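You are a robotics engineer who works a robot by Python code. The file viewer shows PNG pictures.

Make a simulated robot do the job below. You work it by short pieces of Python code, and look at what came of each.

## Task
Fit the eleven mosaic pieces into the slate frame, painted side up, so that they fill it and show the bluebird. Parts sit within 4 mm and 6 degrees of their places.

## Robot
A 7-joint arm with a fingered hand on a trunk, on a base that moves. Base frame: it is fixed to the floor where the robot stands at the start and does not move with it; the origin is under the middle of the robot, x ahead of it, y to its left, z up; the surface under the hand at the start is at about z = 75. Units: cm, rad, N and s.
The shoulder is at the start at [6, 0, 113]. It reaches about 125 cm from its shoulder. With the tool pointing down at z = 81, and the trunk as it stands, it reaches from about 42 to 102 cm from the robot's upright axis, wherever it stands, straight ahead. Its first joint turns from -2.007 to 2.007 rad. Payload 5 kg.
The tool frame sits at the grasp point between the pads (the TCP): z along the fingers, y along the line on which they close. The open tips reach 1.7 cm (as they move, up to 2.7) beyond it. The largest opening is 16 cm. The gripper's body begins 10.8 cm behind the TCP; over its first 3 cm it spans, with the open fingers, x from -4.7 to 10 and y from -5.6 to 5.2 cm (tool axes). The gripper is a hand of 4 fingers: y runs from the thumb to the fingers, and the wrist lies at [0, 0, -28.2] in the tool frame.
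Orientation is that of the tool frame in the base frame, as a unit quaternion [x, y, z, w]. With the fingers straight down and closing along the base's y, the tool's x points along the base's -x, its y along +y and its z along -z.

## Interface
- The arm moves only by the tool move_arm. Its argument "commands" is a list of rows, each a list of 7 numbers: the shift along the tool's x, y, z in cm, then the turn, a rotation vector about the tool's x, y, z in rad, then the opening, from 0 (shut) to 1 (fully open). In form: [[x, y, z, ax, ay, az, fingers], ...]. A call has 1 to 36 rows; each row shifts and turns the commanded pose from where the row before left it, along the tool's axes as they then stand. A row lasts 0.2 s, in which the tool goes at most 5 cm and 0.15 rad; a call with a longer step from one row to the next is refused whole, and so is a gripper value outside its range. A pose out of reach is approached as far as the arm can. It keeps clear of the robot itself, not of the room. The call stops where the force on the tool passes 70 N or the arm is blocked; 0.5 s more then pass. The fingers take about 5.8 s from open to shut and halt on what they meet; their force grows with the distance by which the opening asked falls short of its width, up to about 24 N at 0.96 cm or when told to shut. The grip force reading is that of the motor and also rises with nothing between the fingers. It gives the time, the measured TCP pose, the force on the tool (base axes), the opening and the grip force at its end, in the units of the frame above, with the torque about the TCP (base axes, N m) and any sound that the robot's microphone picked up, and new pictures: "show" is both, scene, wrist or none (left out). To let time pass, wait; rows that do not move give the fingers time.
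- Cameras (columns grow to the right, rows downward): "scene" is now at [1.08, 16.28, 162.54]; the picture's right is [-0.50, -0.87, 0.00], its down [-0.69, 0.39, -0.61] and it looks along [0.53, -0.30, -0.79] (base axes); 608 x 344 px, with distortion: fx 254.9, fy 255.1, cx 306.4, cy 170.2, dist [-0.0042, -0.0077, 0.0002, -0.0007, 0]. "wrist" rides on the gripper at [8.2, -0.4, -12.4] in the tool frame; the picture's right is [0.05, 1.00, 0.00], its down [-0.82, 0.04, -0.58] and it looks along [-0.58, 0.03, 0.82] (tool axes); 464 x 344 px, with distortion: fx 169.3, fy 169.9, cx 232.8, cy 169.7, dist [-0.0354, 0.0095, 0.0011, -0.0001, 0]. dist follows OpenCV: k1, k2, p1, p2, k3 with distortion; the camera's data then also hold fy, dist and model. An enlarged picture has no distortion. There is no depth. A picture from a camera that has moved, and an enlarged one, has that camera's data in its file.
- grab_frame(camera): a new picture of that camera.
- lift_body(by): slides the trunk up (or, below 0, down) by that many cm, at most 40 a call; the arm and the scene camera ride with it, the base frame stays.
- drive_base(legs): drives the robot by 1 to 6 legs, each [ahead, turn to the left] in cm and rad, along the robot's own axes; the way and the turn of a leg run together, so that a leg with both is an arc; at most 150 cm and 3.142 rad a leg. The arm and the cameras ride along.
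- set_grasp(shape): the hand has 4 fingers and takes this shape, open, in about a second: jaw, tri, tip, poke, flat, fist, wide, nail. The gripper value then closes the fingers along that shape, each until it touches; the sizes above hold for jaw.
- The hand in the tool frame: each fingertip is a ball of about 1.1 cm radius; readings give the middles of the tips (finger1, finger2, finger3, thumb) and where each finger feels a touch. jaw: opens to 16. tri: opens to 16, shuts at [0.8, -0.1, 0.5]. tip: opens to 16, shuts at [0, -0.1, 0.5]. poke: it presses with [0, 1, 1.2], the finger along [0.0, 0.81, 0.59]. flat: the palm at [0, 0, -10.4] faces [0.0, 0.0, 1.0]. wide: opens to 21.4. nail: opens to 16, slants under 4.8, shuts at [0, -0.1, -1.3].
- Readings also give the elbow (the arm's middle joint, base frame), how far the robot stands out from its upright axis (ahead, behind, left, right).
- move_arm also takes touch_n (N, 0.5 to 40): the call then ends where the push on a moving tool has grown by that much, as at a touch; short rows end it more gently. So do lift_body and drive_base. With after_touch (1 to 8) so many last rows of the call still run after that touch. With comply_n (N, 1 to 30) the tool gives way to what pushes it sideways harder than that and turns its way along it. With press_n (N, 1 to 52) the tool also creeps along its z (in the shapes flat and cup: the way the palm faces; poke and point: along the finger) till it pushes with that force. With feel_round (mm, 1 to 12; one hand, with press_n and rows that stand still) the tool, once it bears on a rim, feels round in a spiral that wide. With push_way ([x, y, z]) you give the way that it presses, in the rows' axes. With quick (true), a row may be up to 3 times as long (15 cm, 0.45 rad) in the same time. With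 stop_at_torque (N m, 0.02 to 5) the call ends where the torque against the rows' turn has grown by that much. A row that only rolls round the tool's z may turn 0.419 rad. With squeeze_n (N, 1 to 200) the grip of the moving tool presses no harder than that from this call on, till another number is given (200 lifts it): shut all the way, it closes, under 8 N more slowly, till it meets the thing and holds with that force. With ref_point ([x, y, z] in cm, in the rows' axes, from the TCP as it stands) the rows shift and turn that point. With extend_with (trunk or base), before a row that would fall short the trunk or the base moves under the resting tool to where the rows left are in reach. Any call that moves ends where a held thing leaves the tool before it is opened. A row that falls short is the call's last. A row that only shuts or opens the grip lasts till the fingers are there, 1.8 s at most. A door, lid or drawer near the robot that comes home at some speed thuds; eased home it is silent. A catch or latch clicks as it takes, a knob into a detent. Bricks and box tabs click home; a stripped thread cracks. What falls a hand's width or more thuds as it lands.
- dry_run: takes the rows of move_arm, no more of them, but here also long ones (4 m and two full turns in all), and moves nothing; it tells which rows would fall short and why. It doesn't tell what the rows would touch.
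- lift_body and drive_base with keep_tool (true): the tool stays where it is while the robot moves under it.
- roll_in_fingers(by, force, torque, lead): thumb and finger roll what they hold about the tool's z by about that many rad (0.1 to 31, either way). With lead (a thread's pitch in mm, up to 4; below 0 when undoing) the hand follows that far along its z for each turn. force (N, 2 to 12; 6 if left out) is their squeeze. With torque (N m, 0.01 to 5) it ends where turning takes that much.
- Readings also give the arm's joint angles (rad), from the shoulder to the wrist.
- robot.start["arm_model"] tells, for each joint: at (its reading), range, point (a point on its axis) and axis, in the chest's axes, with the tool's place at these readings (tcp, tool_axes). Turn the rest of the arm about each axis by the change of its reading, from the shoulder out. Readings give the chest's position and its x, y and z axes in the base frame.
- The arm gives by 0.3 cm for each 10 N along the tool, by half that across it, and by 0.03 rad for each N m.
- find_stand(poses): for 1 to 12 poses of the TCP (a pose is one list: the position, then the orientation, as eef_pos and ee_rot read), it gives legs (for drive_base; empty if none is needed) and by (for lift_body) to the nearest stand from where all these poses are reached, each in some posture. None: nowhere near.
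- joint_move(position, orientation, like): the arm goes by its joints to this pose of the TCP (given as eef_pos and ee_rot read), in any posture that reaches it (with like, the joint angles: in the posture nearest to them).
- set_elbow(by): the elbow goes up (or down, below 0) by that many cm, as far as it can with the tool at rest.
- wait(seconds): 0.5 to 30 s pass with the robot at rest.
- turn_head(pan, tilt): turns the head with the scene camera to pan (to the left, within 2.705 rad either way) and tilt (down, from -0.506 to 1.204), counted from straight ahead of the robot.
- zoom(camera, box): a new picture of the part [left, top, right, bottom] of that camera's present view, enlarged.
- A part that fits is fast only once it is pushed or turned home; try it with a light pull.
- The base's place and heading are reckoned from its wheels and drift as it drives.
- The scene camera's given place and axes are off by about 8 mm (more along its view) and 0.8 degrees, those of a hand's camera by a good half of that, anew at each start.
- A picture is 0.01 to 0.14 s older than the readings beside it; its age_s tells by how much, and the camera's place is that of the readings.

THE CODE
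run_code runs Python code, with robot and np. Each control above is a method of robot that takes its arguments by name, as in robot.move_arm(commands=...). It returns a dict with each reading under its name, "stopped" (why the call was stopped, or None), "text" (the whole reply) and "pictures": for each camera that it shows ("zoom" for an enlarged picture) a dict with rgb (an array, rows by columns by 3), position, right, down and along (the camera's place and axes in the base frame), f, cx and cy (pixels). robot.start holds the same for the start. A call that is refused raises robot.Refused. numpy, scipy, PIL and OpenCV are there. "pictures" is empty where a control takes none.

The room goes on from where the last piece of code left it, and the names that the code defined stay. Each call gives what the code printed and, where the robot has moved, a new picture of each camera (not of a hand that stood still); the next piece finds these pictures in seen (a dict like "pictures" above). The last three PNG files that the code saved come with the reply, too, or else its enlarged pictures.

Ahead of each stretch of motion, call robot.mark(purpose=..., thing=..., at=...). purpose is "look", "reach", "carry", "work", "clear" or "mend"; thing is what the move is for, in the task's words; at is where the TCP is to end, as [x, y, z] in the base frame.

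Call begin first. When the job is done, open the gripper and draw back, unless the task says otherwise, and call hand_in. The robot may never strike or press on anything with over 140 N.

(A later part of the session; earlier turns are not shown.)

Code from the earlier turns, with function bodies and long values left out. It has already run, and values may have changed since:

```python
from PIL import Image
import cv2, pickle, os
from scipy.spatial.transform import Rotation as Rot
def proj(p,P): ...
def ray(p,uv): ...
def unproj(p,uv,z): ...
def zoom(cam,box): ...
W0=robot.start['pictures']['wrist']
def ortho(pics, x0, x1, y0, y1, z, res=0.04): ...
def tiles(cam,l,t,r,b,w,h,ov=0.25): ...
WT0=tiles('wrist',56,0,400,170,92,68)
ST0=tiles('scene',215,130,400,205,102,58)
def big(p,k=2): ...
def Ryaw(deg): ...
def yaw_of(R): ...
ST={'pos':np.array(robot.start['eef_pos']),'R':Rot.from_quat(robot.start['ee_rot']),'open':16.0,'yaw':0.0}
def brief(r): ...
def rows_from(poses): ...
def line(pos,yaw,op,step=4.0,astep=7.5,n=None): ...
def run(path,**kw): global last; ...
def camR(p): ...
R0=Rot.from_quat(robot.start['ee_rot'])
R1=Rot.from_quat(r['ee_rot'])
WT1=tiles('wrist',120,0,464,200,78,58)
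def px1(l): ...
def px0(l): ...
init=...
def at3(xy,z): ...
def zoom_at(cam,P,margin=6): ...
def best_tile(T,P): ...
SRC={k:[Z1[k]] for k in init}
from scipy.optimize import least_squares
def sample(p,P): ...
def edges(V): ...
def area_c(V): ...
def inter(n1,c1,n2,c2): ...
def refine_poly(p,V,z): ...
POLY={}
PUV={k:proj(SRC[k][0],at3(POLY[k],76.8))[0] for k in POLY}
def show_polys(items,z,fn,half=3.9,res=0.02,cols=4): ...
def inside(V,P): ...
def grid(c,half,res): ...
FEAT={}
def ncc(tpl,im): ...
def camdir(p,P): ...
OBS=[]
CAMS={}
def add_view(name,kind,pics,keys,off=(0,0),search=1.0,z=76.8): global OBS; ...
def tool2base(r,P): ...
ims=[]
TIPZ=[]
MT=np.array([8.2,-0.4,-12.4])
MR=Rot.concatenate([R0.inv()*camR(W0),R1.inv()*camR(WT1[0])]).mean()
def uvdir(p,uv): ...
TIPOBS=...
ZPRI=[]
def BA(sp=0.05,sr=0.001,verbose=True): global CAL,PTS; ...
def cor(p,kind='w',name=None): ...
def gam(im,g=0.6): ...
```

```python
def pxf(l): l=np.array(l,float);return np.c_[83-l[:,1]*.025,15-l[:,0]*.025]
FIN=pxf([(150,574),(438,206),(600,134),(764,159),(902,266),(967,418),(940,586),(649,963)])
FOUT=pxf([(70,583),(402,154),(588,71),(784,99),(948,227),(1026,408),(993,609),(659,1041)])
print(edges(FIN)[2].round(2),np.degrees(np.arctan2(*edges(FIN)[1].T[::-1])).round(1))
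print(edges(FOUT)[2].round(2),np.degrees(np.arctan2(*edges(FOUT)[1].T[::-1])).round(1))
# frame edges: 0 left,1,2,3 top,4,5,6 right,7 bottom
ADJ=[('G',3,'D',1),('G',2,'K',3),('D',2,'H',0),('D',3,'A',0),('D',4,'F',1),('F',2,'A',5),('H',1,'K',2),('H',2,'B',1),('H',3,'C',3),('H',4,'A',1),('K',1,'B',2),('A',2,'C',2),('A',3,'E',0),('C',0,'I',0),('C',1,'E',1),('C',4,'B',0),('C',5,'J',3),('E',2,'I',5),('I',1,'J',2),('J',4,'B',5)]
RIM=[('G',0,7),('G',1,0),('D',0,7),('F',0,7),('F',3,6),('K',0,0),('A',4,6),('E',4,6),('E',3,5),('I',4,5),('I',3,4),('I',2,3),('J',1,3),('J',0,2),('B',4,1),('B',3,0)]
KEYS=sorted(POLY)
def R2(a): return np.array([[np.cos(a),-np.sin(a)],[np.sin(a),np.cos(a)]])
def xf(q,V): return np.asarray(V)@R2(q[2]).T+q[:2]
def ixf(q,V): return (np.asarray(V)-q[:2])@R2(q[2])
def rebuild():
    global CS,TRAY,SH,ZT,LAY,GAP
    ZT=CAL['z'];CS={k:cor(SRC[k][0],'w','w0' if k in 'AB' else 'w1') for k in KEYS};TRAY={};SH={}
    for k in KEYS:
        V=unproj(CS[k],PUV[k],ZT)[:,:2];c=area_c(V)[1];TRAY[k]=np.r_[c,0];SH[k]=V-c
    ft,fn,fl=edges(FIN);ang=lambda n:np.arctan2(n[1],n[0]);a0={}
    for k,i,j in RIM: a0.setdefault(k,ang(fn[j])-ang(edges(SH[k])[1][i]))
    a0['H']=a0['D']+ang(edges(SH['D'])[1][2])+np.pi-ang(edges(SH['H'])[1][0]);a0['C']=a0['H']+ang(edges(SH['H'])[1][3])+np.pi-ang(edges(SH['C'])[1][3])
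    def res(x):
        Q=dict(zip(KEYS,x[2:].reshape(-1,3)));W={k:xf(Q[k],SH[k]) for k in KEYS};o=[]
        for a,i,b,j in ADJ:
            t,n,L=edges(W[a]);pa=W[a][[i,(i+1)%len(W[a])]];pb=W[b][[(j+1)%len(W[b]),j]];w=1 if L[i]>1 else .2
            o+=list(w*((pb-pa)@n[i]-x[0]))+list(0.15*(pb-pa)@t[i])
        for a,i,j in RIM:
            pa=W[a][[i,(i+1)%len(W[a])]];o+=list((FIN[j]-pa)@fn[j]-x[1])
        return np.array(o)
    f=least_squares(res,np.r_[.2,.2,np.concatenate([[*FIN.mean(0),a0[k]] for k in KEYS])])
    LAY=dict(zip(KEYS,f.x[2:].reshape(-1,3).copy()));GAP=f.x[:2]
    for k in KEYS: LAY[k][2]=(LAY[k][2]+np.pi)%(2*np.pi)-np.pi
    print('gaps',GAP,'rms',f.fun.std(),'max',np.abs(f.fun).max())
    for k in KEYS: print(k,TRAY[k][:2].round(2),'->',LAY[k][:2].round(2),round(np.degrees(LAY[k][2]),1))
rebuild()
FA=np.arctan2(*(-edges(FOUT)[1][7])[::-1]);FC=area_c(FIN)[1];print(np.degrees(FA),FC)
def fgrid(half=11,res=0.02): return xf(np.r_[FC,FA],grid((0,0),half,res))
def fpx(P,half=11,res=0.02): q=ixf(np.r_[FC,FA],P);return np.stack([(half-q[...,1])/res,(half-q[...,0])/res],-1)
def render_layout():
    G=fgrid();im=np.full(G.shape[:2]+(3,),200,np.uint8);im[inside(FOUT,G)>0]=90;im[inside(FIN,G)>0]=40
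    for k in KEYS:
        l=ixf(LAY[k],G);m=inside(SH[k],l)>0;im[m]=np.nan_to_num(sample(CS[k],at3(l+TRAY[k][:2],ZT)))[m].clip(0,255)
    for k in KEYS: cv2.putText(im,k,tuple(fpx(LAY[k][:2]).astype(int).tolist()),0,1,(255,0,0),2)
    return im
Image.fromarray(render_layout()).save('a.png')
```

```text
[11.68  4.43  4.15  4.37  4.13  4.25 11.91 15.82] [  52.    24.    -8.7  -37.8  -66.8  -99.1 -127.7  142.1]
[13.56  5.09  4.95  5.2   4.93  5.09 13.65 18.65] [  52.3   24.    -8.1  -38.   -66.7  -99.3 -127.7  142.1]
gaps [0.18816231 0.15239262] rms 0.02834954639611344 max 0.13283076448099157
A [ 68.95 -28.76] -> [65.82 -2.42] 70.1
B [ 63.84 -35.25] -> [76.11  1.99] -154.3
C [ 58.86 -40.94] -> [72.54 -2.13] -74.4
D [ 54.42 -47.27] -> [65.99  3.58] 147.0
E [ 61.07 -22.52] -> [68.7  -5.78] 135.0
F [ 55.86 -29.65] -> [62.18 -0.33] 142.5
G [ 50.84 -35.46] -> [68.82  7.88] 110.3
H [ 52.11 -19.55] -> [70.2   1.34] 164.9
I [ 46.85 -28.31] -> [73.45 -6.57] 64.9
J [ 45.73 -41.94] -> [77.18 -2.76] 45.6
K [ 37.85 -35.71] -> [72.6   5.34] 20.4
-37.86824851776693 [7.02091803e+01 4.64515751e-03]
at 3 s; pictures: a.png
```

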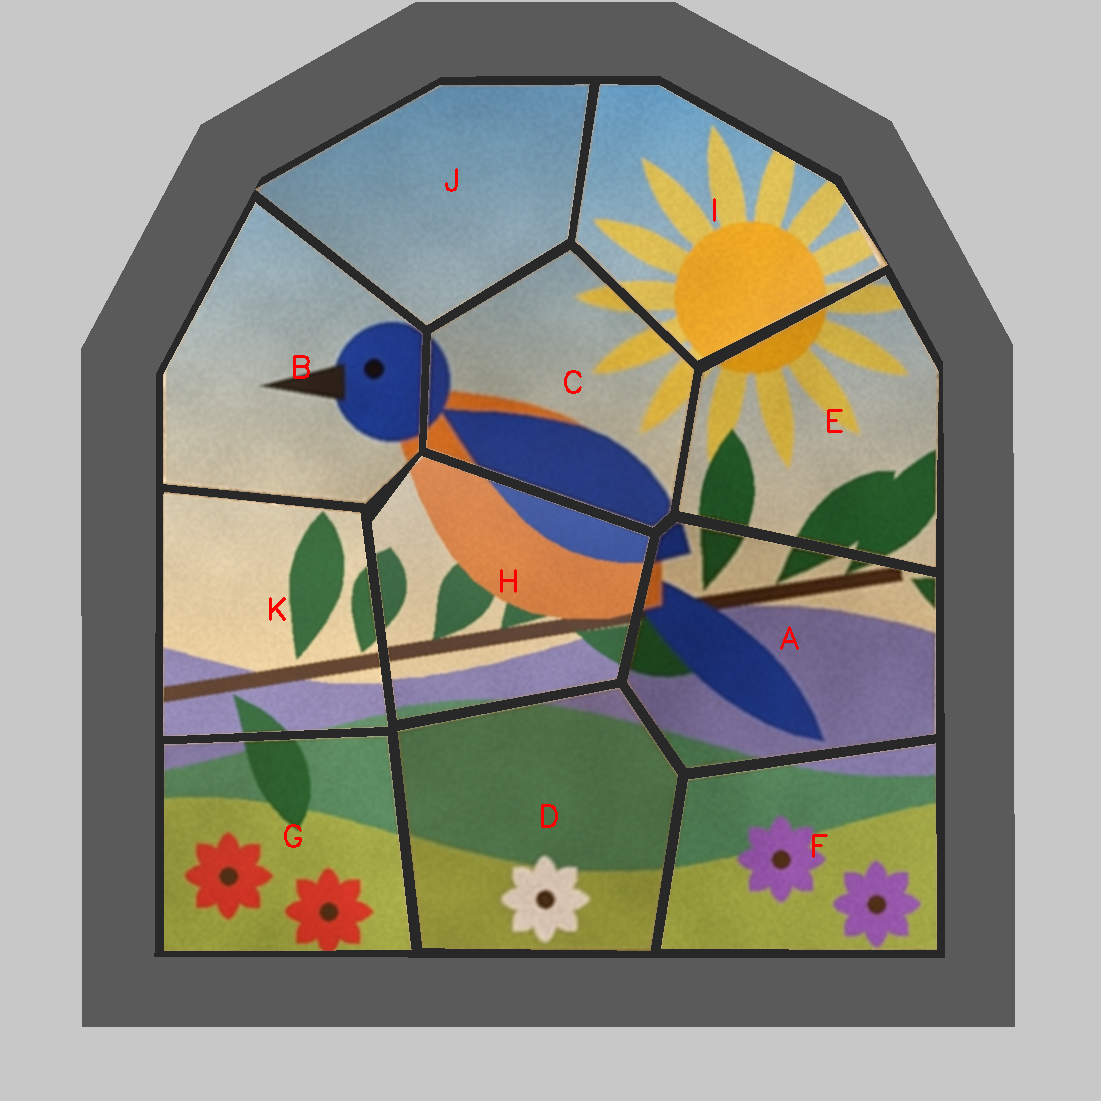

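```python
def crop2xy(k,uv,o):
    c=(init[k].min(0)+init[k].max(0))/2;return np.array([c[0]+3.9-(uv[1]-o[1])*.015,c[1]+3.9-(uv[0]-o[0])*.015])
V=POLY['H'].copy();V[2]=crop2xy('H',(908,411),(520,0));POLY['H']=refine_poly(SRC['H'][0],V,76.8)
V=POLY['I'].copy();V[4]=crop2xy('I',(1291,423),(1040,0));V[5]=crop2xy('I',(1175,453),(1040,0));POLY['I']=V
PUV={k:proj(SRC[k][0],at3(POLY[k],76.8))[0] for k in POLY}
rebuild()
pb=cor(zoom('scene',[130,70,350,195]),'s')
foot=unproj(pb,np.array([447,632])/2,74.92);print('foot',foot)
for h in (82,83,84,85): print(h,unproj(pb,np.array([(318,270),(553,290),(415,572),(138,532)])/2,h)[:,:2].round(1).tolist())
CH=0.045;RF,RT=1.05,1.17
def pinch(k,it,jf,mar=0.6):
    # thumb on edge it, finger on edge jf -> tcp (piece frame), heading of tool y, opening
    V=SH[k];t,n,L=edges(V)
    def pts(s): return V[it]+t[it]*s[0]+CH*n[it],V[jf]+t[jf]*s[1]+CH*n[jf]
    def info(s):
        a,b=pts(s);u=(b-a)/np.linalg.norm(b-a);cr=lambda p,q:p[0]*q[1]-p[1]*q[0]
        return np.degrees(np.arcsin(cr(u,-n[it]))),np.degrees(np.arcsin(cr(u,n[jf]))),cr(u,a)
    f=least_squares(lambda s:np.array(info(s))/[8,8,0.12],[L[it]/2,L[jf]/2],bounds=([mar,mar],[L[it]-mar,L[jf]-mar]))
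    a,b=pts(f.x);A=a+RT*n[it];B=b+RF*n[jf];D=np.linalg.norm(B-A);u=(B-A)/D
    return dict(k=k,it=it,jf=jf,tcp=(A+B)/2+0.12*u,head=np.degrees(np.arctan2(u[1],u[0])),w=D-2.31,A=A,B=B,a=a,b=b,u=u,info=np.round(info(f.x),2),ends=np.round([min(f.x[0],L[it]-f.x[0]),min(f.x[1],L[jf]-f.x[1])],2))
def pdist(V,P):
    t,n,L=edges(V);s=np.clip(((P-V)*t).sum(1),0,L);d=np.linalg.norm(V+t*s[:,None]-P,axis=1).min()
    return -d if inside(V,P)>0 else d
OPT={'G':[(0,2),(1,3)],'F':[(0,2),(3,1)],'D':[(0,2),(1,4)],'K':[(0,2),(3,1)],'A':[(4,1),(5,3)],'B':[(3,0),(4,1)],'E':[(4,1)],'I':[(3,0)],'J':[(0,3)],'H':[(1,4),(0,3)],'C':[(4,1),(3,0)]}
wrap=lambda a:(a+180)%360-180
for k in OPT:
    for i,j in OPT[k]:
        g=pinch(k,i,j)
        cl=[min(pdist(xf(TRAY[o],SH[o]),xf(TRAY[k],P)) for o in KEYS if o!=k) for P in (g['A']-.7*g['u'],g['B']+.7*g['u'])]
        nb=[[(o,round(float(pdist(xf(LAY[o],SH[o]),xf(LAY[k],P))),1)) for o in KEYS if o!=k and pdist(xf(LAY[o],SH[o]),xf(LAY[k],P))<1.4] for P in (g['A'],g['B'])]
        print(k,(i,j),'w %.2f'%g['w'],g['info'],g['ends'],'yaw pick %.0f place %.0f'%(wrap(g['head']-90),wrap(g['head']-90+np.degrees(LAY[k][2]))),np.round(cl,1),nb)
```

```text
gaps [0.23561881 0.09604018] rms 0.018028217445746193 max 0.05659024764802735
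A [ 68.95 -28.76] -> [65.76 -2.45] 70.3
B [ 63.84 -35.25] -> [76.2   1.98] -154.7
C [ 58.86 -40.94] -> [72.55 -2.14] -74.3
D [ 54.42 -47.27] -> [65.93  3.61] 147.1
E [ 61.07 -22.52] -> [68.69 -5.84] 135.4
F [ 55.86 -29.65] -> [62.1  -0.34] 142.6
G [ 50.84 -35.46] -> [68.81  7.94] 110.3
H [ 52.08 -19.56] -> [70.19  1.36] 165.2
I [ 46.88 -28.33] -> [73.48 -6.64] 65.1
J [ 45.73 -41.94] -> [77.23 -2.82] 45.4
K [ 37.85 -35.71] -> [72.65  5.36] 20.4
foot [74.8581517  20.20031151 74.92      ]
82 [[112.3, 18.1], [99.5, 1.3], [75.3, 20.2], [89.4, 37.0]]
83 [[111.0, 18.1], [98.3, 1.5], [74.4, 20.2], [88.3, 36.7]]
84 [[109.6, 18.1], [97.0, 1.6], [73.5, 20.1], [87.2, 36.5]]
85 [[108.2, 18.0], [95.8, 1.8], [72.5, 20.1], [86.1, 36.2]]
G (0, 2) w 4.22 [-1.05  1.05  0.  ] [2.42 2.14] yaw pick 123 place -127 [1.2 2.3] [[], [('K', -0.9)]]
G (1, 3) w 4.72 [-3.18  3.18 -0.  ] [1.94 2.11] yaw pick 35 place 145 [3.1 0.7] [[], [('D', -0.8)]]
F (0, 2) w 3.74 [-4.33  4.33  0.  ] [2.4  2.34] yaw pick 94 place -124 [3.5 2.4] [[], [('A', -0.9)]]
F (3, 1) w 5.20 [ 4.63 -4.63 -0.  ] [1.67 1.36] yaw pick 175 place -42 [3.4 2.5] [[], [('D', -0.8)]]
D (0, 2) w 4.89 [-5.86  5.86  0.  ] [2.01 1.86] yaw pick 90 place -123 [3.3 5.1] [[], [('H', -0.9)]]
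D (1, 4) w 5.21 [ 7.69 -7.69 -0.  ] [1.87 1.09] yaw pick -6 place 141 [8.6 2.3] [[('G', -0.9)], [('F', -0.8)]]
K (0, 2) w 4.21 [-3.78  3.78  0.  ] [2.2  2.03] yaw pick 125 place 146 [5.8 9.1] [[], [('H', -0.8)]]
K (3, 1) w 4.58 [ 4.19 -4.19 -0.  ] [2.   1.82] yaw pick -150 place -130 [9.3 3.9] [[('G', -1.0)], [('B', -0.9)]]
A (4, 1) w 5.99 [ 6.23 -6.23  0.  ] [1.34 1.  ] yaw pick -114 place -44 [2.1 7.7] [[], [('H', -0.9)]]
A (5, 3) w 4.19 [ 9.94 -9.94 -0.  ] [1.82 2.2 ] yaw pick 160 place -130 [7.1 1.9] [[('F', -1.0)], [('E', -0.8)]]
B (3, 0) w 5.22 [ -8.92 -10.93  -0.12] [0.6 0.6] yaw pick -57 place 148 [1.  2.3] [[], [('C', -0.9), ('J', 1.2)]]
B (4, 1) w 5.16 [12.61 -4.48 -0.04] [1.64 0.6 ] yaw pick -103 place 102 [2.7 5. ] [[], [('C', 1.1), ('H', -0.9)]]
E (4, 1) w 4.89 [ 4.36 -4.36  0.  ] [1.43 0.96] yaw pick -178 place -43 [6.2 3.4] [[], [('C', -0.9)]]
I (3, 0) w 4.05 [ 7.45 -7.45 -0.  ] [1.69 1.52] yaw pick -49 place 16 [5.4 3.8] [[], [('C', -0.9)]]
J (0, 3) w 4.00 [-1.04  1.04 -0.  ] [0.97 1.63] yaw pick 37 place 82 [3.8 3.2] [[], [('C', -0.9)]]
H (1, 4) w 5.10 [ 10.26 -10.26   0.  ] [1.57 1.25] yaw pick -26 place 140 [3.5 7.1] [[('K', -1.0)], [('A', -0.9)]]
H (0, 3) w 4.29 [ 14.99 -14.99   0.  ] [1.84 1.78] yaw pick 63 place -132 [2.  8.2] [[('D', -1.0)], [('C', -0.9)]]
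C (4, 1) w 5.21 [ 3.64 -3.64 -0.  ] [0.91 0.74] yaw pick -149 place 136 [2.7 4. ] [[('B', -1.0)], [('E', -0.9), ('I', 1.4)]]
C (3, 0) w 4.16 [ 12.34 -12.34   0.  ] [1.78 1.4 ] yaw pick -85 place -159 [3.1 2.6] [[('H', -1.0)], [('I', -0.9)]]
at 3 s; pictures: 106_zoom.png
```

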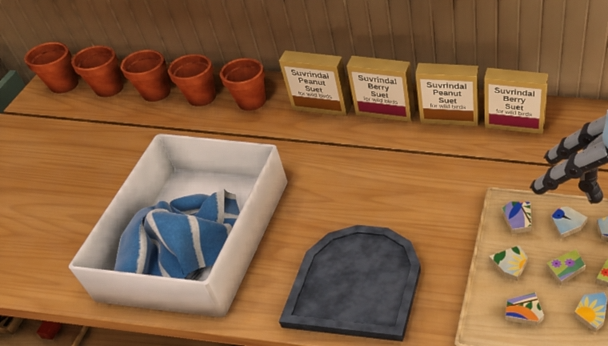

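```python
PLAN={'F':(2,0,-86),'G':(2,0,-57),'D':(2,0,-90),'A':(4,1,-114),'E':(4,1,-178),'I':(3,0,-49),'J':(3,0,-143),'B':(3,0,-57),'K':(0,2,-235),'C':(4,1,-149),'H':(4,1,-206)}
def pick_pose(k,q=None):
    q=TRAY[k] if q is None else q
    it,jf,y0=PLAN[k];g=pinch(k,it,jf);y=y0+wrap(g['head']-90+np.degrees(q[2])-y0)
    return xf(q,g['tcp']),y,g
for k in PLAN: xy,y,g=pick_pose(k);print(k,xy.round(2),round(y,1),round(y+np.degrees(LAY[k][2]),1),round(g['w'],2))
def arc(pos,yaw,op,up0=0,up1=0,vmax=4.0,amax=8.2,hold=0):
    p0=ST['pos'];p3=np.asarray(pos,float);y0=ST['yaw']
    p1=p0+[0,0,up0] if up0 else p0+(p3-p0)/3;p2=p3+[0,0,up1] if up1 else p0+2*(p3-p0)/3
    u=np.linspace(0,1,400)[:,None];B=(1-u)**3*p0+3*u*(1-u)**2*p1+3*u*u*(1-u)*p2+u**3*p3
    S=np.r_[0,np.cumsum(np.linalg.norm(np.diff(B,axis=0),axis=1))];L=max(S[-1],1e-6)
    for n in range(2,60):
        i=np.arange(n);v=np.minimum(1,np.minimum((i+1)/2.5,(n-i-0.5)/3.0));v/=v.sum()
        if v.max()*L<=vmax and v.max()*abs(yaw-y0)<=amax:break
    f=np.cumsum(v)
    path=[(np.array([np.interp(s*L,S,B[:,j]) for j in range(3)]),y0+(yaw-y0)*s,op) for s in f]
    return path+[path[-1]]*hold
xy,y,g=pick_pose('F')
robot.mark(purpose='reach',thing='mosaic piece with purple flowers',at=[*xy,77.7])
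r=run(arc([*xy,80.2],y,g['w']+1.4,up1=5,vmax=3.0))
def tcp_from_cam(p):
    R=camR(p)*MR.inv();return p['position']-R.apply(MT),R
p=robot.grab_frame(camera='wrist')['pictures']['wrist'];t,R=tcp_from_cam(p);print(t,yaw_of(R),R.as_matrix()[:,2]);print(r['text'])
```

```text
F [ 55.91 -29.74] -86.3 56.3 3.74
G [ 50.87 -35.47] -56.9 53.4 4.22
D [ 54.5  -47.39] -89.6 57.5 4.89
A [ 68.85 -28.84] -114.4 -44.1 5.99
E [ 60.99 -22.77] -178.1 -42.7 4.89
I [ 47.14 -28.3 ] -49.5 15.6 4.05
J [ 45.69 -41.91] -143.0 -97.6 4.0
B [ 63.97 -35.32] -57.4 -212.1 5.22
K [ 37.81 -35.83] -234.7 -214.3 4.21
C [ 58.79 -40.95] -149.3 -223.6 5.21
H [ 52.33 -19.51] -205.8 -40.6 5.1
cmd [ 55.91 -29.74  80.2 ] -86.29 5.141992843287933
t 5.7 pos [55.62, -29.72, 80.04] yaw -86.19 zax [ 0.0014  0.0015 -1.    ] F [0.4, -0.1, 0.2] w 5.27 ff 0.1 stop None
   tips [[3.03, 12.28, -1.21], [-0.02, 3.57, 0.63], [-3.04, 12.31, -1.29], [-0.08, -3.86, 0.44]] {}
[ 55.75630289 -29.68204743  80.14223838] -86.15412265964183 [ 5.81192763e-04  1.02048810e-03 -9.99999310e-01]
clock: 5.7
eef_pos: [55.62, -29.72, 80.04]
ee_rot: [0.683, 0.73, 0.001, 0.0]
contact_force: [0.4, -0.1, 0.2]
torque: [-0.01, 0.0, 0.02]
gripper_width: 5.27
finger_force: 0.1
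shape: tip
fingertips: [[3.03, 12.28, -1.21], [-0.02, 3.57, 0.63], [-3.04, 12.31, -1.29], [-0.08, -3.86, 0.44]]
joint angles: [0.515, 0.695, -0.028, 2.028, 0.047, 0.422, -0.646]
elbow: [36.66, -17.63, 148.68]
joints allow a turn about the tool's z of: [4.538, -3.316]
trunk travel left (down, up): [-48.5, 50.5]
robot x, y, heading: [-0.09, -0.11, 0.003]
stands out: [69.8, 31.0, 35.0, 36.3]
chest position: [-0.04, -0.08, 113.04]
chest axes: [[1.0, 0.0, 0.0], [0.0, 1.0, 0.0001], [0.0, -0.0001, 1.0]]
head pan, tilt: [-0.52, 0.911]
at 6 s; pictures: scene, wrist
```

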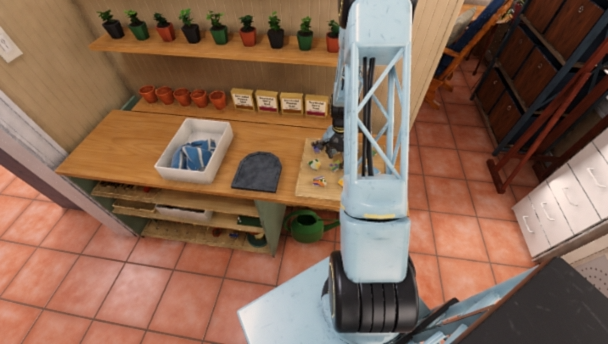

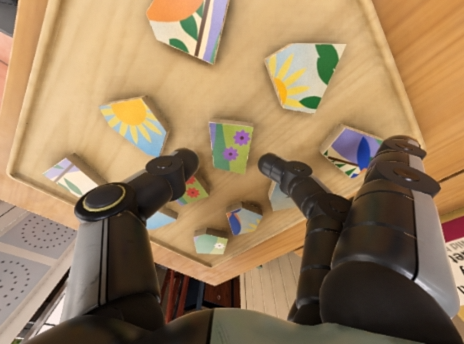

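```python
def piece_pics(keys,Q=None,z=None):
    Q=Q or TRAY
    return [zoom_at('wrist',at3(xf(Q[k],SH[k]),z or ZT),margin=14) for k in keys]
T=piece_pics('FHEIAKCD');add_view('w2','w',T,'FHEIAKCD',search=0.8)
BA()
def tipview(r,fn=None):
    ims=[];zs=[]
    p=robot.grab_frame(camera='wrist')['pictures']['wrist'];t,R=tcp_from_cam(p)
    for i in (3,1):
        c=t+R.apply(r['fingertips'][i]);p0=zoom_at('wrist',c);zs.append(p0);p=cor(p0)
        d=c-p['position'];D=np.linalg.norm(d);d/=D;a=np.cross(d,[0,0,1]);a/=np.linalg.norm(a);b=np.cross(d,a);th=np.linspace(0,6.28,60)
        rad=1.24 if i==3 else 1.07;rr=rad*D/np.sqrt(D*D-rad**2);uv,_=proj(p,c+rr*(np.cos(th)[:,None]*a+np.sin(th)[:,None]*b))
        im=big(p,1.6)
        for q in uv: cv2.circle(im,tuple(((q+.5)*1.6-.5).round().astype(int).tolist()),1,(0,255,0),-1)
        ims.append(im)
    if fn:Image.fromarray(np.hstack(ims)).save(fn)
    return zs
TIPZ2=tipview(last,'a.png')
```

```text
w2 {'F': [[-0.21, -0.05], [-0.2, -0.01]], 'H': [[-0.28, 0.17], [-0.28, 0.14], [-0.3, 0.16]], 'E': [[-0.11, 0.09], [-0.1, 0.15], [-0.14, 0.11], [-0.13, 0.09]], 'I': [[-0.44, -0.03], [-0.4, -0.02], [-0.46, -0.02], [-0.4, -0.06]], 'A': [[-0.14, 0.23], [-0.16, 0.24]], 'K': [[-0.7, -0.25], [-0.73, -0.28], [-0.67, -0.22]], 'C': [[-0.18, -0.26], [-0.12, -0.26], [-0.13, -0.29], [-0.14, -0.33]], 'D': [[-0.22, -0.48]]}
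cost 6.17082483877095 w [ 0.3041 -0.1087  0.2331  0.0038  0.001   0.0054] [0.0488 0.0671 0.1102 0.0011 0.0022 0.0028]
s [ 0.7534 -0.5804  0.7069  0.0061 -0.0038  0.0067]
z 77.04957509833378 0.14069644779635898 rad [1.06389424 1.24095939] mount [  8.16961056  -0.09419238 -12.14666951]
w0 [-0.015   0.0116  0.0284  0.0001  0.0003  0.0004]
w1 [ 0.0253 -0.0078 -0.0037 -0.0004 -0.0003  0.0002]
s0 [ 0.0015 -0.0039 -0.0007  0.     -0.0001 -0.    ]
w2 [-0.0112  0.0002 -0.0235  0.0003 -0.0001 -0.0008]
at 6 s; pictures: a.png
```

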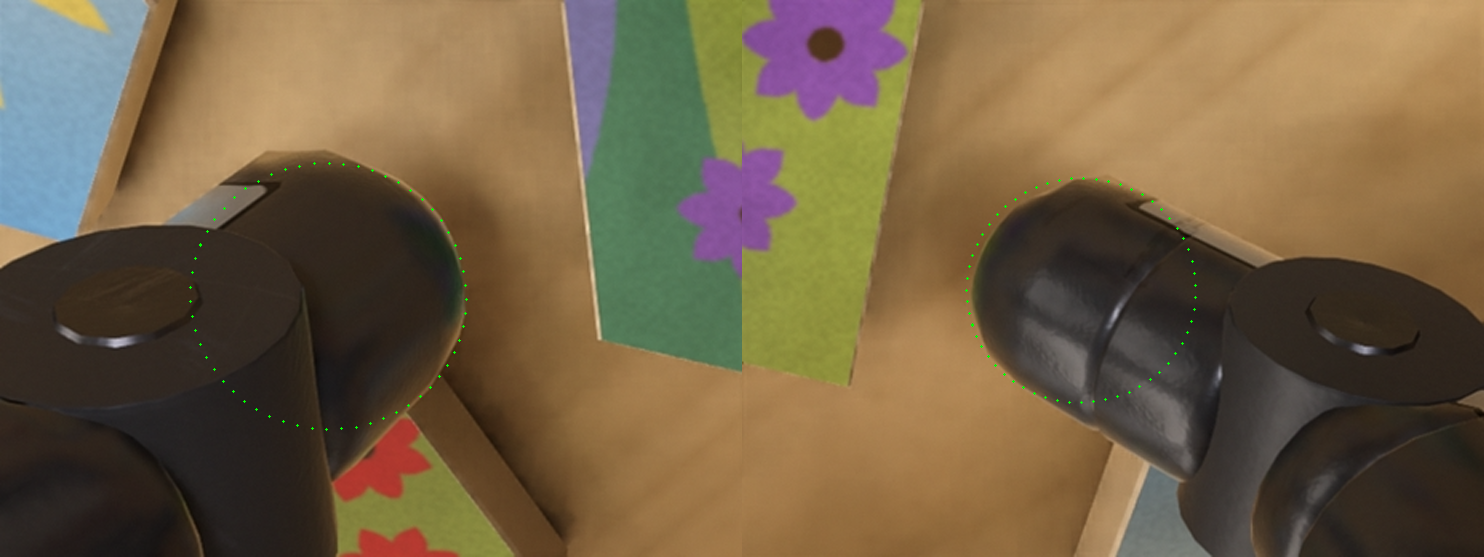

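```python
pa=zoom('wrist',[70,135,162,203]);pc=zoom('wrist',[305,110,397,178])
un=lambda l,k,o=0:(np.array(l,float)-[o,0]+.5)/k-.5
TIPOBS=TIPOBS[:2]+[(3,np.array([-0.02,-9.24,0.43]),uvdir(pa,un([(470,110),(505,145),(526,190),(527,225),(515,265)],1.5))),
(1,np.array([3.0,9.0,0.7]),uvdir(pc,un([(858,205),(868,165),(900,135),(945,113),(866,245)],1.5,696))),
(1,np.array([0,9.0,0.7]),uvdir(pc,un([(772,425),(785,385),(815,360),(778,465)],1.5,696))),
(3,np.array(last['fingertips'][3]),uvdir(TIPZ2[0],un([(412,190),(447,235),(463,295),(452,355),(430,392)],1.6))),
(1,np.array(last['fingertips'][1]),uvdir(TIPZ2[1],un([(1020,207),(987,243),(973,290),(986,342),(1022,384)],1.6,742)))]
BA(sp=0.03,sr=0.0007)
pos=MT+MR.apply(CAL['w'][:3]);R=MR*Rot.from_rotvec(CAL['w'][3:])
for i,c,D in TIPOBS: print(i,c,np.linalg.norm(np.cross(D,R.inv().apply(c-pos)),axis=1).round(2))
# thickness of the pieces from a near oblique view
k='D';p=cor(T[7],'w','w2');c=TRAY[k][:2]
Image.fromarray(np.hstack([ortho([p],c[0]-3.5,c[0]+3.5,c[1]-3,c[1]+6,CAL['z'],0.012),ortho([cor(T[6],'w','w2')],TRAY['C'][0]-3.5,TRAY['C'][0]+3.5,TRAY['C'][1]-4,TRAY['C'][1]+5,CAL['z'],0.012)])).save('a.png');print(p['position'],c)
```

```text
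cost 9.07698702602626 w [ 3.003e-01 -1.535e-01  3.291e-01  4.100e-03  3.000e-04  6.400e-03] [0.036  0.0386 0.0665 0.0009 0.0017 0.002 ]
s [ 0.7147 -0.5643  0.812   0.0059 -0.0034  0.0078]
z 76.95516361358226 0.0840642927664705 rad [1.05446906 1.24413922] mount [  8.15067938  -0.09705778 -12.04240006]
w0 [-0.0158  0.0016  0.0163 -0.      0.0004  0.0003]
w1 [ 0.0205 -0.0022  0.0004 -0.0002 -0.0004  0.0003]
s0 [ 0.0006 -0.0014 -0.0003  0.     -0.     -0.    ]
w2 [-0.0047  0.002  -0.0163  0.0001 -0.     -0.0008]
3 [-0.01 -5.82  0.34] [1.33 1.29 1.27 1.24 1.18]
1 [0.06 5.56 0.65] [1.03 1.07 1.11 1.12 1.11 1.07]
3 [-0.02 -9.24  0.43] [1.27 1.2  1.2  1.23 1.31]
1 [3.  9.  0.7] [1.01 1.05 1.02 1.03 0.99]
1 [0.  9.  0.7] [1.02 1.03 1.01 1.06]
3 [-0.08 -3.86  0.44] [1.29 1.24 1.22 1.22 1.24]
1 [-0.02  3.57  0.63] [1.03 1.03 1.03 1.01 1.02]
[ 55.10103477 -21.56650933  92.17623596] [ 54.41904763 -47.27281931]
at 6 s; pictures: a.png
```

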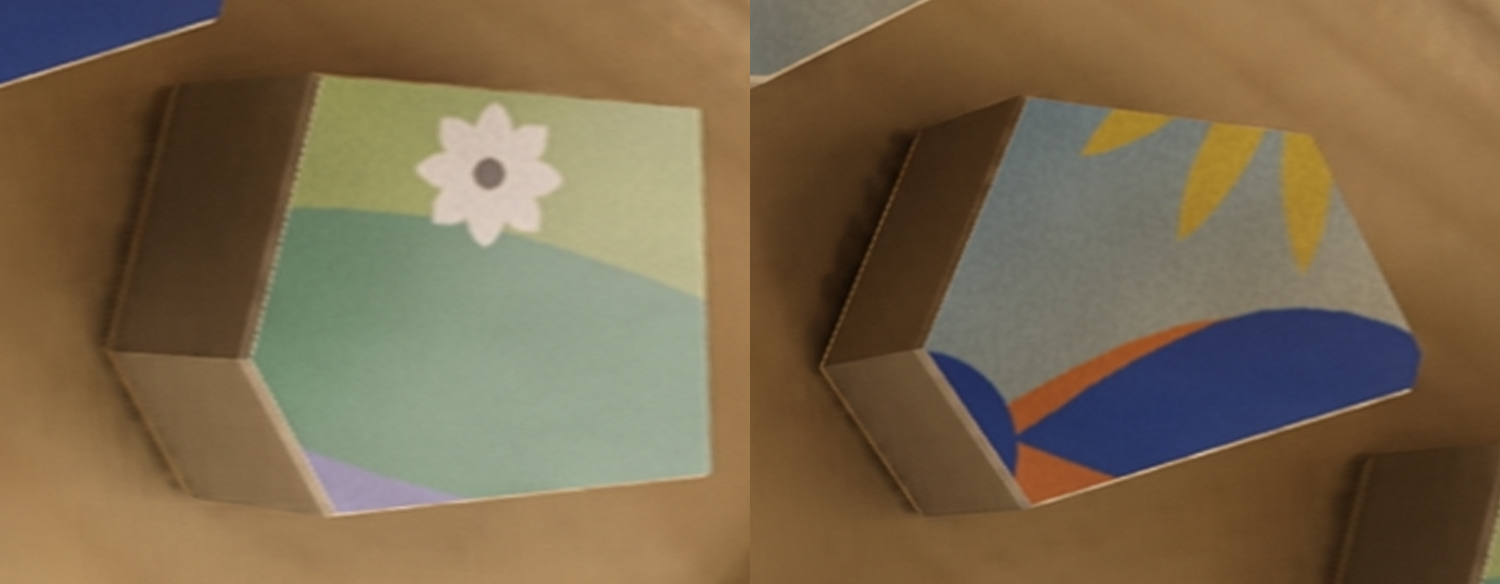

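```python
CH=0.05
rebuild()
def here():
    p=robot.grab_frame(camera='wrist')['pictures']['wrist'];t,R=tcp_from_cam(p)
    print('   cam-tcp',t.round(3),'err',(t-ST['pos']).round(3),'yaw err %.2f'%wrap(yaw_of(R)-ST['yaw']),'zax',R.as_matrix()[:2,2].round(4));return t,R
xy,y,g=pick_pose('F');ZG=ZT-0.85+1.70
r=run(arc([*xy,ZG],y,ST['open'],vmax=1.0),touch_n=4);t,R=here()
if not r['stopped'] and np.abs(t-ST['pos']).max()<0.25:
    r=run([(ST['pos'],y,0)]*2,squeeze_n=6);here();print(r['text'])
    Image.fromarray(big(zoom('wrist',[150,110,320,236]),2.5)).save('a.png')
```

```text
gaps [0.2406916 0.1314453] rms 0.01802433615060403 max 0.05669930645651115
A [ 68.86 -28.74] -> [65.78 -2.44] 70.3
B [ 63.77 -35.2 ] -> [76.18  1.97] -154.6
C [ 58.81 -40.85] -> [72.55 -2.14] -74.2
D [ 54.37 -47.14] -> [65.95  3.59] 147.2
E [ 61.02 -22.53] -> [68.7  -5.82] 135.5
F [ 55.83 -29.62] -> [62.13 -0.34] 142.6
G [ 50.82 -35.4 ] -> [68.82  7.9 ] 110.3
H [ 52.08 -19.58] -> [70.19  1.35] 165.3
I [ 46.9 -28.3] -> [73.47 -6.61] 65.2
J [ 45.74 -41.83] -> [77.2 -2.8] 45.5
K [ 37.91 -35.63] -> [72.64  5.34] 20.5
cmd [ 55.88 -29.7   77.81] -86.36 5.141992843287933
t 7.1 pos [55.85, -29.64, 77.86] yaw -86.19 zax [ 0.0014  0.0015 -1.    ] F [0.9, -1.1, -0.2] w 5.27 ff 0.0 stop None
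   tips [[3.03, 12.28, -1.21], [-0.02, 3.57, 0.63], [-3.04, 12.31, -1.29], [-0.08, -3.86, 0.44]] {}
   cam-tcp [ 55.695 -29.569  77.938] err [-0.187  0.135  0.133] yaw err 0.20 zax [0.0021 0.0005]
cmd [ 55.88 -29.7   77.81] -86.36 0
t 9.1 pos [55.82, -29.62, 77.89] yaw -86.19 zax [ 0.0014  0.0015 -1.    ] F [-0.1, 0.0, 0.8] w 3.15 ff 5.2 stop None
   tips [[3.04, 11.29, -0.48], [-0.03, 2.6, 0.57], [-2.99, 11.24, -0.51], [0.03, -2.88, 0.43]] {'touch': [None, [0.04, 1.85, 1.14], None, [0.14, -2.03, 1.16]]}
   cam-tcp [ 55.773 -29.569  77.96 ] err [-0.11   0.134  0.155] yaw err 0.26 zax [0.0029 0.0003]
clock: 9.1
eef_pos: [55.82, -29.62, 77.89]
ee_rot: [0.683, 0.73, 0.001, 0.0]
contact_force: [-0.1, 0.0, 0.8]
mean force: [-0.07, 0.16, 0.37]
torque: [0.02, 0.0, 0.0]
gripper_width: 3.15
finger_force: 5.2
shape: tip
fingertips: [[3.04, 11.29, -0.48], [-0.03, 2.6, 0.57], [-2.99, 11.24, -0.51], [0.03, -2.88, 0.43]]
touch: [-, [0.04, 1.85, 1.14], -, [0.14, -2.03, 1.16]]
joint angles: [0.517, 0.733, -0.024, 2.025, 0.049, 0.386, -0.646]
elbow: [37.83, -18.25, 147.44]
joints allow a turn about the tool's z of: [4.538, -3.316]
trunk travel left (down, up): [-48.5, 50.5]
robot x, y, heading: [-0.09, -0.11, 0.003]
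stands out: [68.8, 31.0, 35.0, 36.1]
chest position: [-0.03, -0.08, 113.04]
chest axes: [[1.0, 0.0, 0.0], [0.0, 1.0, 0.0], [0.0, 0.0, 1.0]]
head pan, tilt: [-0.52, 0.911]
at 9 s; pictures: scene, wrist, a.png
```

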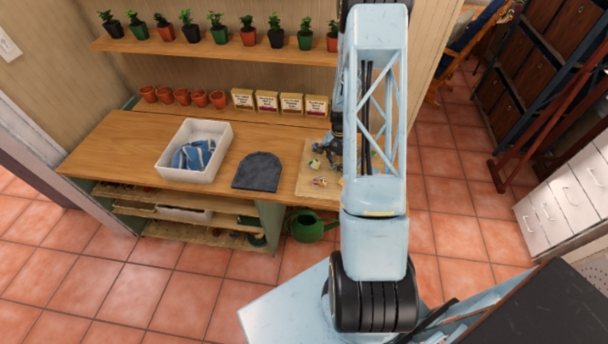

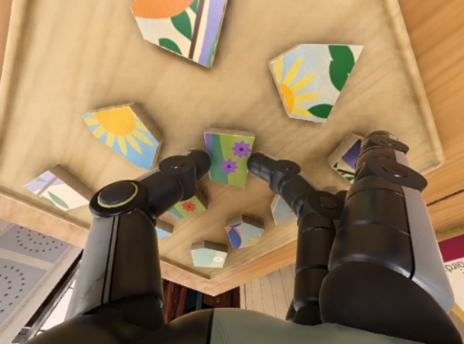

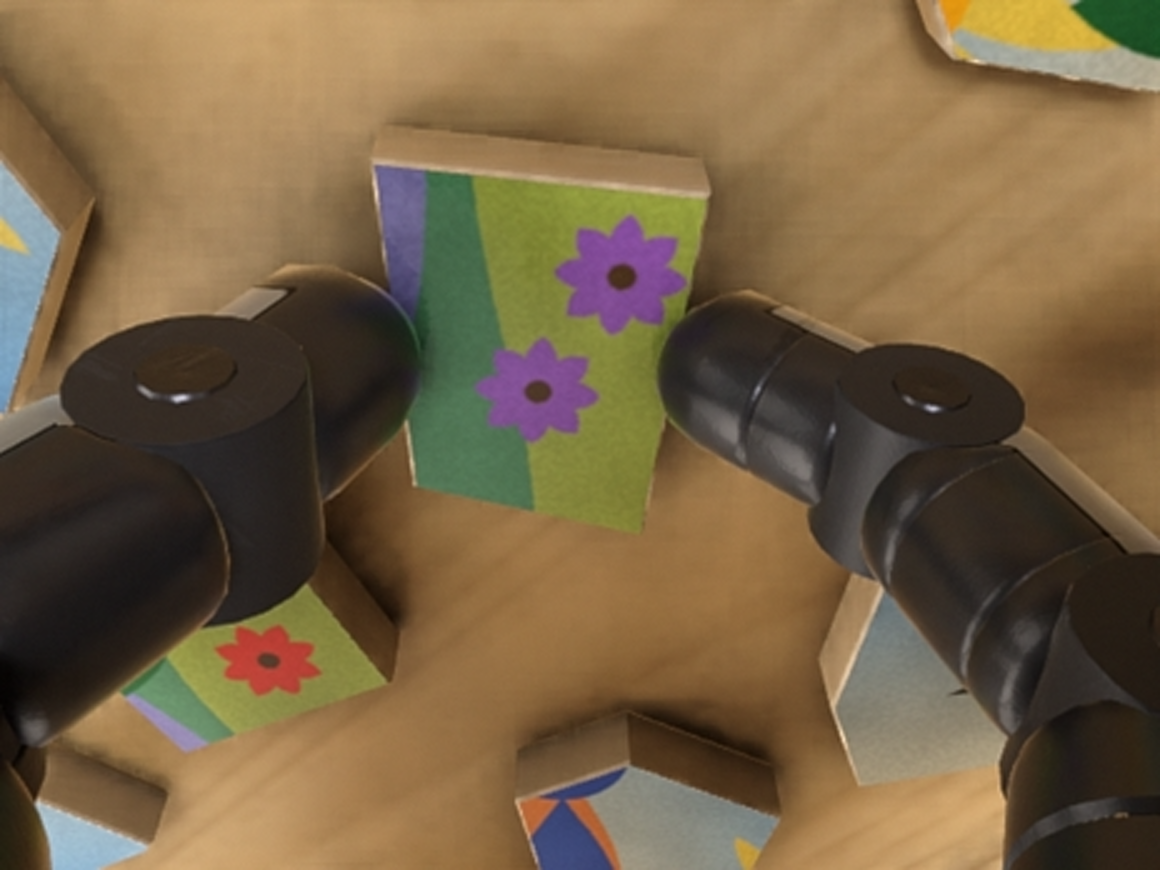

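```python
robot.mark(purpose='mend',thing='mosaic piece with purple flowers',at=[*xy,77.38])
p0=ST['pos'].copy();p1=np.r_[p0[:2]+[0.05,-0.08],77.38]
r=run([(p0,y,4.3)]*2+[(p1,y,4.3)]*2,touch_n=4);here()
if not r['stopped']:
    r=run([(ST['pos'],y,0)]*2,squeeze_n=6);here();print(r.get('mean force'))
```

```text
cmd [ 55.93 -29.78  77.38] -86.36 4.3
t 11.4 pos [55.91, -29.79, 77.42] yaw -86.19 zax [ 0.0014  0.0015 -1.    ] F [-0.6, 0.4, 0.2] w 4.35 ff 0.1 stop stopped in row 4: the force on the tool changed by as much as was asked; the commanded pose now lies on the row's line, as far along as the tool got
   tips [[3.04, 12.25, -1.51], [0.04, 3.23, 0.56], [-2.91, 12.44, -1.43], [0.0, -3.47, 0.48]] {'touch': [None, None, None, [-0.28, -3.77, 1.96]]}
clock: 11.4
eef_pos: [55.91, -29.79, 77.42]
ee_rot: [0.683, 0.73, 0.001, 0.0]
contact_force: [-0.6, 0.4, 0.2]
torque: [-0.01, -0.01, 0.02]
gripper_width: 4.35
finger_force: 0.1
shape: tip
fingertips: [[3.04, 12.25, -1.51], [0.04, 3.23, 0.56], [-2.91, 12.44, -1.43], [0.0, -3.47, 0.48]]
touch: [-, -, -, [-0.28, -3.77, 1.96]]
joint angles: [0.518, 0.744, -0.024, 2.018, 0.047, 0.382, -0.648]
elbow: [37.83, -18.45, 146.67]
joints allow a turn about the tool's z of: [4.538, -3.316]
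trunk travel left (down, up): [-48.5, 50.5]
robot x, y, heading: [-0.09, -0.11, 0.003]
stands out: [70.0, 31.0, 35.0, 36.3]
chest position: [-0.03, -0.08, 113.04]
chest axes: [[1.0, 0.0, -0.0001], [0.0, 1.0, 0.0001], [0.0001, -0.0001, 1.0]]
head pan, tilt: [-0.52, 0.911]
stopped in row 4: the force on the tool changed by as much as was asked; the commanded pose now lies on the row's line, as far along as the tool got
   cam-tcp [ 55.937 -29.747  77.436] err [0.005 0.037 0.056] yaw err 0.31 zax [0.0003 0.0005]
at 11 s; pictures: scene, wrist
```

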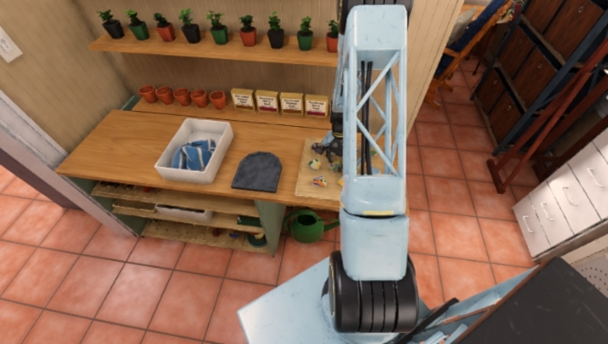

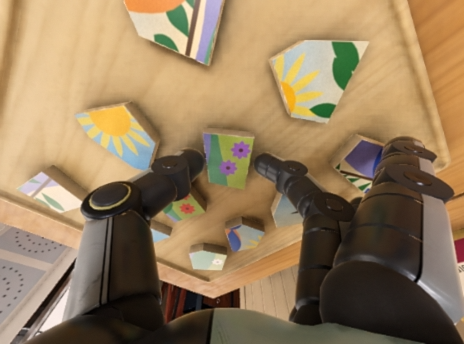

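```python
d=robot.dry_run(commands=[[0,0,0,0,0,0,4.3/16]]);print(d)
T3=piece_pics('HEIKCD');add_view('w3','w',T3,'HEIKCD',search=0.8)
robot.mark(purpose='reach',thing='mosaic piece with purple flowers',at=[*xy,77.65])
r=run([(ST['pos']+[0,0,0.27],y,4.3),(ST['pos']+[0,0,0.27],y,0),(ST['pos']+[0,0,0.27],y,0)],squeeze_n=6);here();print(r.get('mean force'))
```

```text
{'stopped': None, 'text': 'every row is in reach\nfingertips at the last pose, as now bent (base frame): [[68.0, -25.9, 79.0], [59.0, -29.5, 76.9], [68.4, -31.9, 79.0], [52.4, -30.0, 77.1]]', 'every row is in reach': '', 'fingertips at the last pose, as now bent (base frame)': [[68.0, -25.9, 79.0], [59.0, -29.5, 76.9], [68.4, -31.9, 79.0], [52.4, -30.0, 77.1]], 'pictures': {}}
w3 {'H': [[-0.19, 0.14], [-0.21, 0.16]], 'E': [[-0.03, 0.09], [-0.02, 0.15], [-0.06, 0.11], [-0.04, 0.09]], 'I': [[-0.36, -0.05], [-0.32, -0.03], [-0.38, -0.03], [-0.32, -0.08]], 'K': [[-0.67, -0.3], [-0.71, -0.33], [-0.63, -0.26]], 'C': [[-0.08, -0.26], [-0.02, -0.25], [-0.03, -0.3], [-0.04, -0.33]], 'D': [[-0.12, -0.51]]}
cmd [ 55.93 -29.78  77.65] -86.36 0
t 13.0 pos [55.79, -29.69, 77.7] yaw -86.03 zax [ 0.0014  0.0015 -1.    ] F [0.4, 1.0, 0.2] w 3.44 ff 6.8 stop None
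   tips [[3.01, 10.72, -0.08], [0.03, 2.67, 0.54], [-3.01, 10.7, -0.09], [-0.08, -2.89, 0.36]] {'touch': [[2.8, 10.92, 0.69], [0.1, 1.88, 0.81], None, [0.15, -2.04, 0.78]]}
   cam-tcp [ 55.807 -29.682  77.703] err [-0.126  0.102  0.053] yaw err 0.20 zax [0.0015 0.001 ]
[0.22, 0.01, -0.05]
at 13 s; pictures: scene, wrist, 150_zoom.png, 152_zoom.png, 154_zoom.png
```

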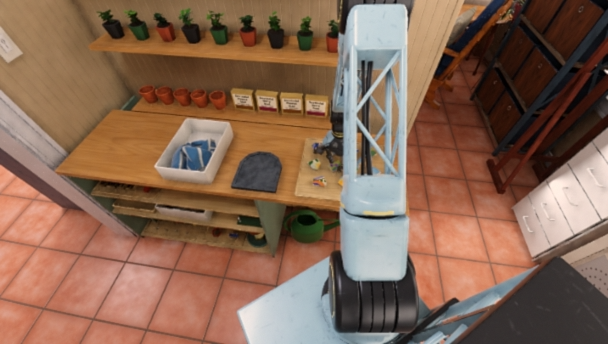

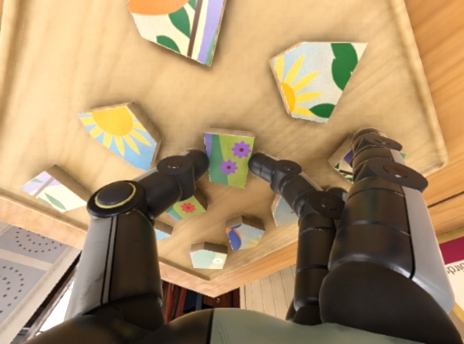

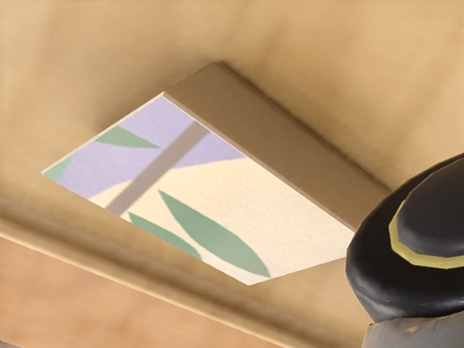

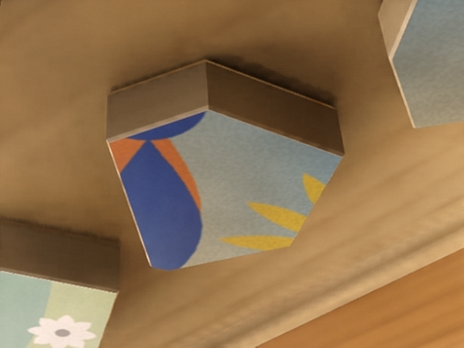

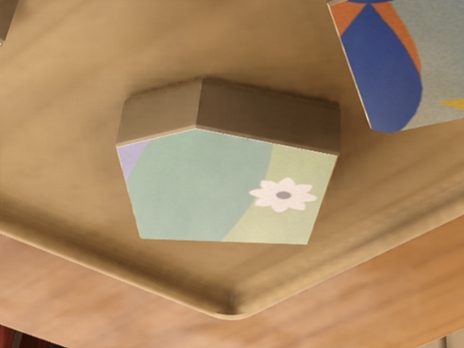

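```python
def place_pose(k,q=None):
    q=LAY[k] if q is None else q
    it,jf,y0=PLAN[k];g=pinch(k,it,jf);y1=y0+np.degrees(LAY[k][2]);y=y1+wrap(g['head']-90+np.degrees(q[2])-y1)
    return xf(q,g['tcp']),y,g
def holding(r): 
    t=r.get('touch');return bool(t and t[1] is not None and t[3] is not None and r['gripper_width']>2.5)
xy,y,g=place_pose('F')
robot.mark(purpose='carry',thing='mosaic piece with purple flowers',at=[*xy,78.2])
p0=ST['pos'].copy()
r=run([(p0+[0,0,h],ST['yaw'],0) for h in (0.4,1.1,1.9)])
if holding(r):
    r=run(arc([*xy,79.4],y,0,up0=5,up1=6,vmax=3.0));here()
    Image.fromarray(big(zoom('wrist',[110,70,350,248]),2.5)).save('a.png')
```

```text
cmd [ 55.93 -29.78  79.55] -86.36 0
t 14.1 pos [55.92, -29.69, 79.59] yaw -86.03 zax [-0.0015  0.0014 -1.    ] F [-0.5, 0.4, 0.1] w 2.47 ff 0.1 stop stopped in row 3: the held thing left the tool; the commanded pose is now the measured one
   tips [[2.96, 11.66, -0.82], [-0.03, 2.07, 0.55], [-3.06, 11.59, -0.85], [-0.03, -2.49, 0.45]] {}
clock: 14.1
eef_pos: [55.92, -29.69, 79.59]
ee_rot: [0.682, 0.731, 0.0, -0.001]
contact_force: [-0.5, 0.4, 0.1]
torque: [0.03, -0.02, -0.03]
gripper_width: 2.47
finger_force: 0.1
shape: tip
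fingertips: [[2.96, 11.66, -0.82], [-0.03, 2.07, 0.55], [-3.06, 11.59, -0.85], [-0.03, -2.49, 0.45]]
joint angles: [0.515, 0.7, -0.026, 2.028, 0.045, 0.414, -0.644]
elbow: [36.79, -17.85, 148.45]
joints allow a turn about the tool's z of: [4.538, -3.316]
trunk travel left (down, up): [-48.5, 50.5]
robot x, y, heading: [-0.09, -0.11, 0.003]
stands out: [69.2, 31.0, 35.0, 36.1]
chest position: [-0.02, -0.08, 113.03]
chest axes: [[1.0, 0.0, -0.0002], [0.0, 1.0, 0.0001], [0.0002, -0.0001, 1.0]]
head pan, tilt: [-0.52, 0.911]
stopped in row 3: the held thing left the tool; the commanded pose is now the measured one
at 14 s; pictures: scene, wrist
```

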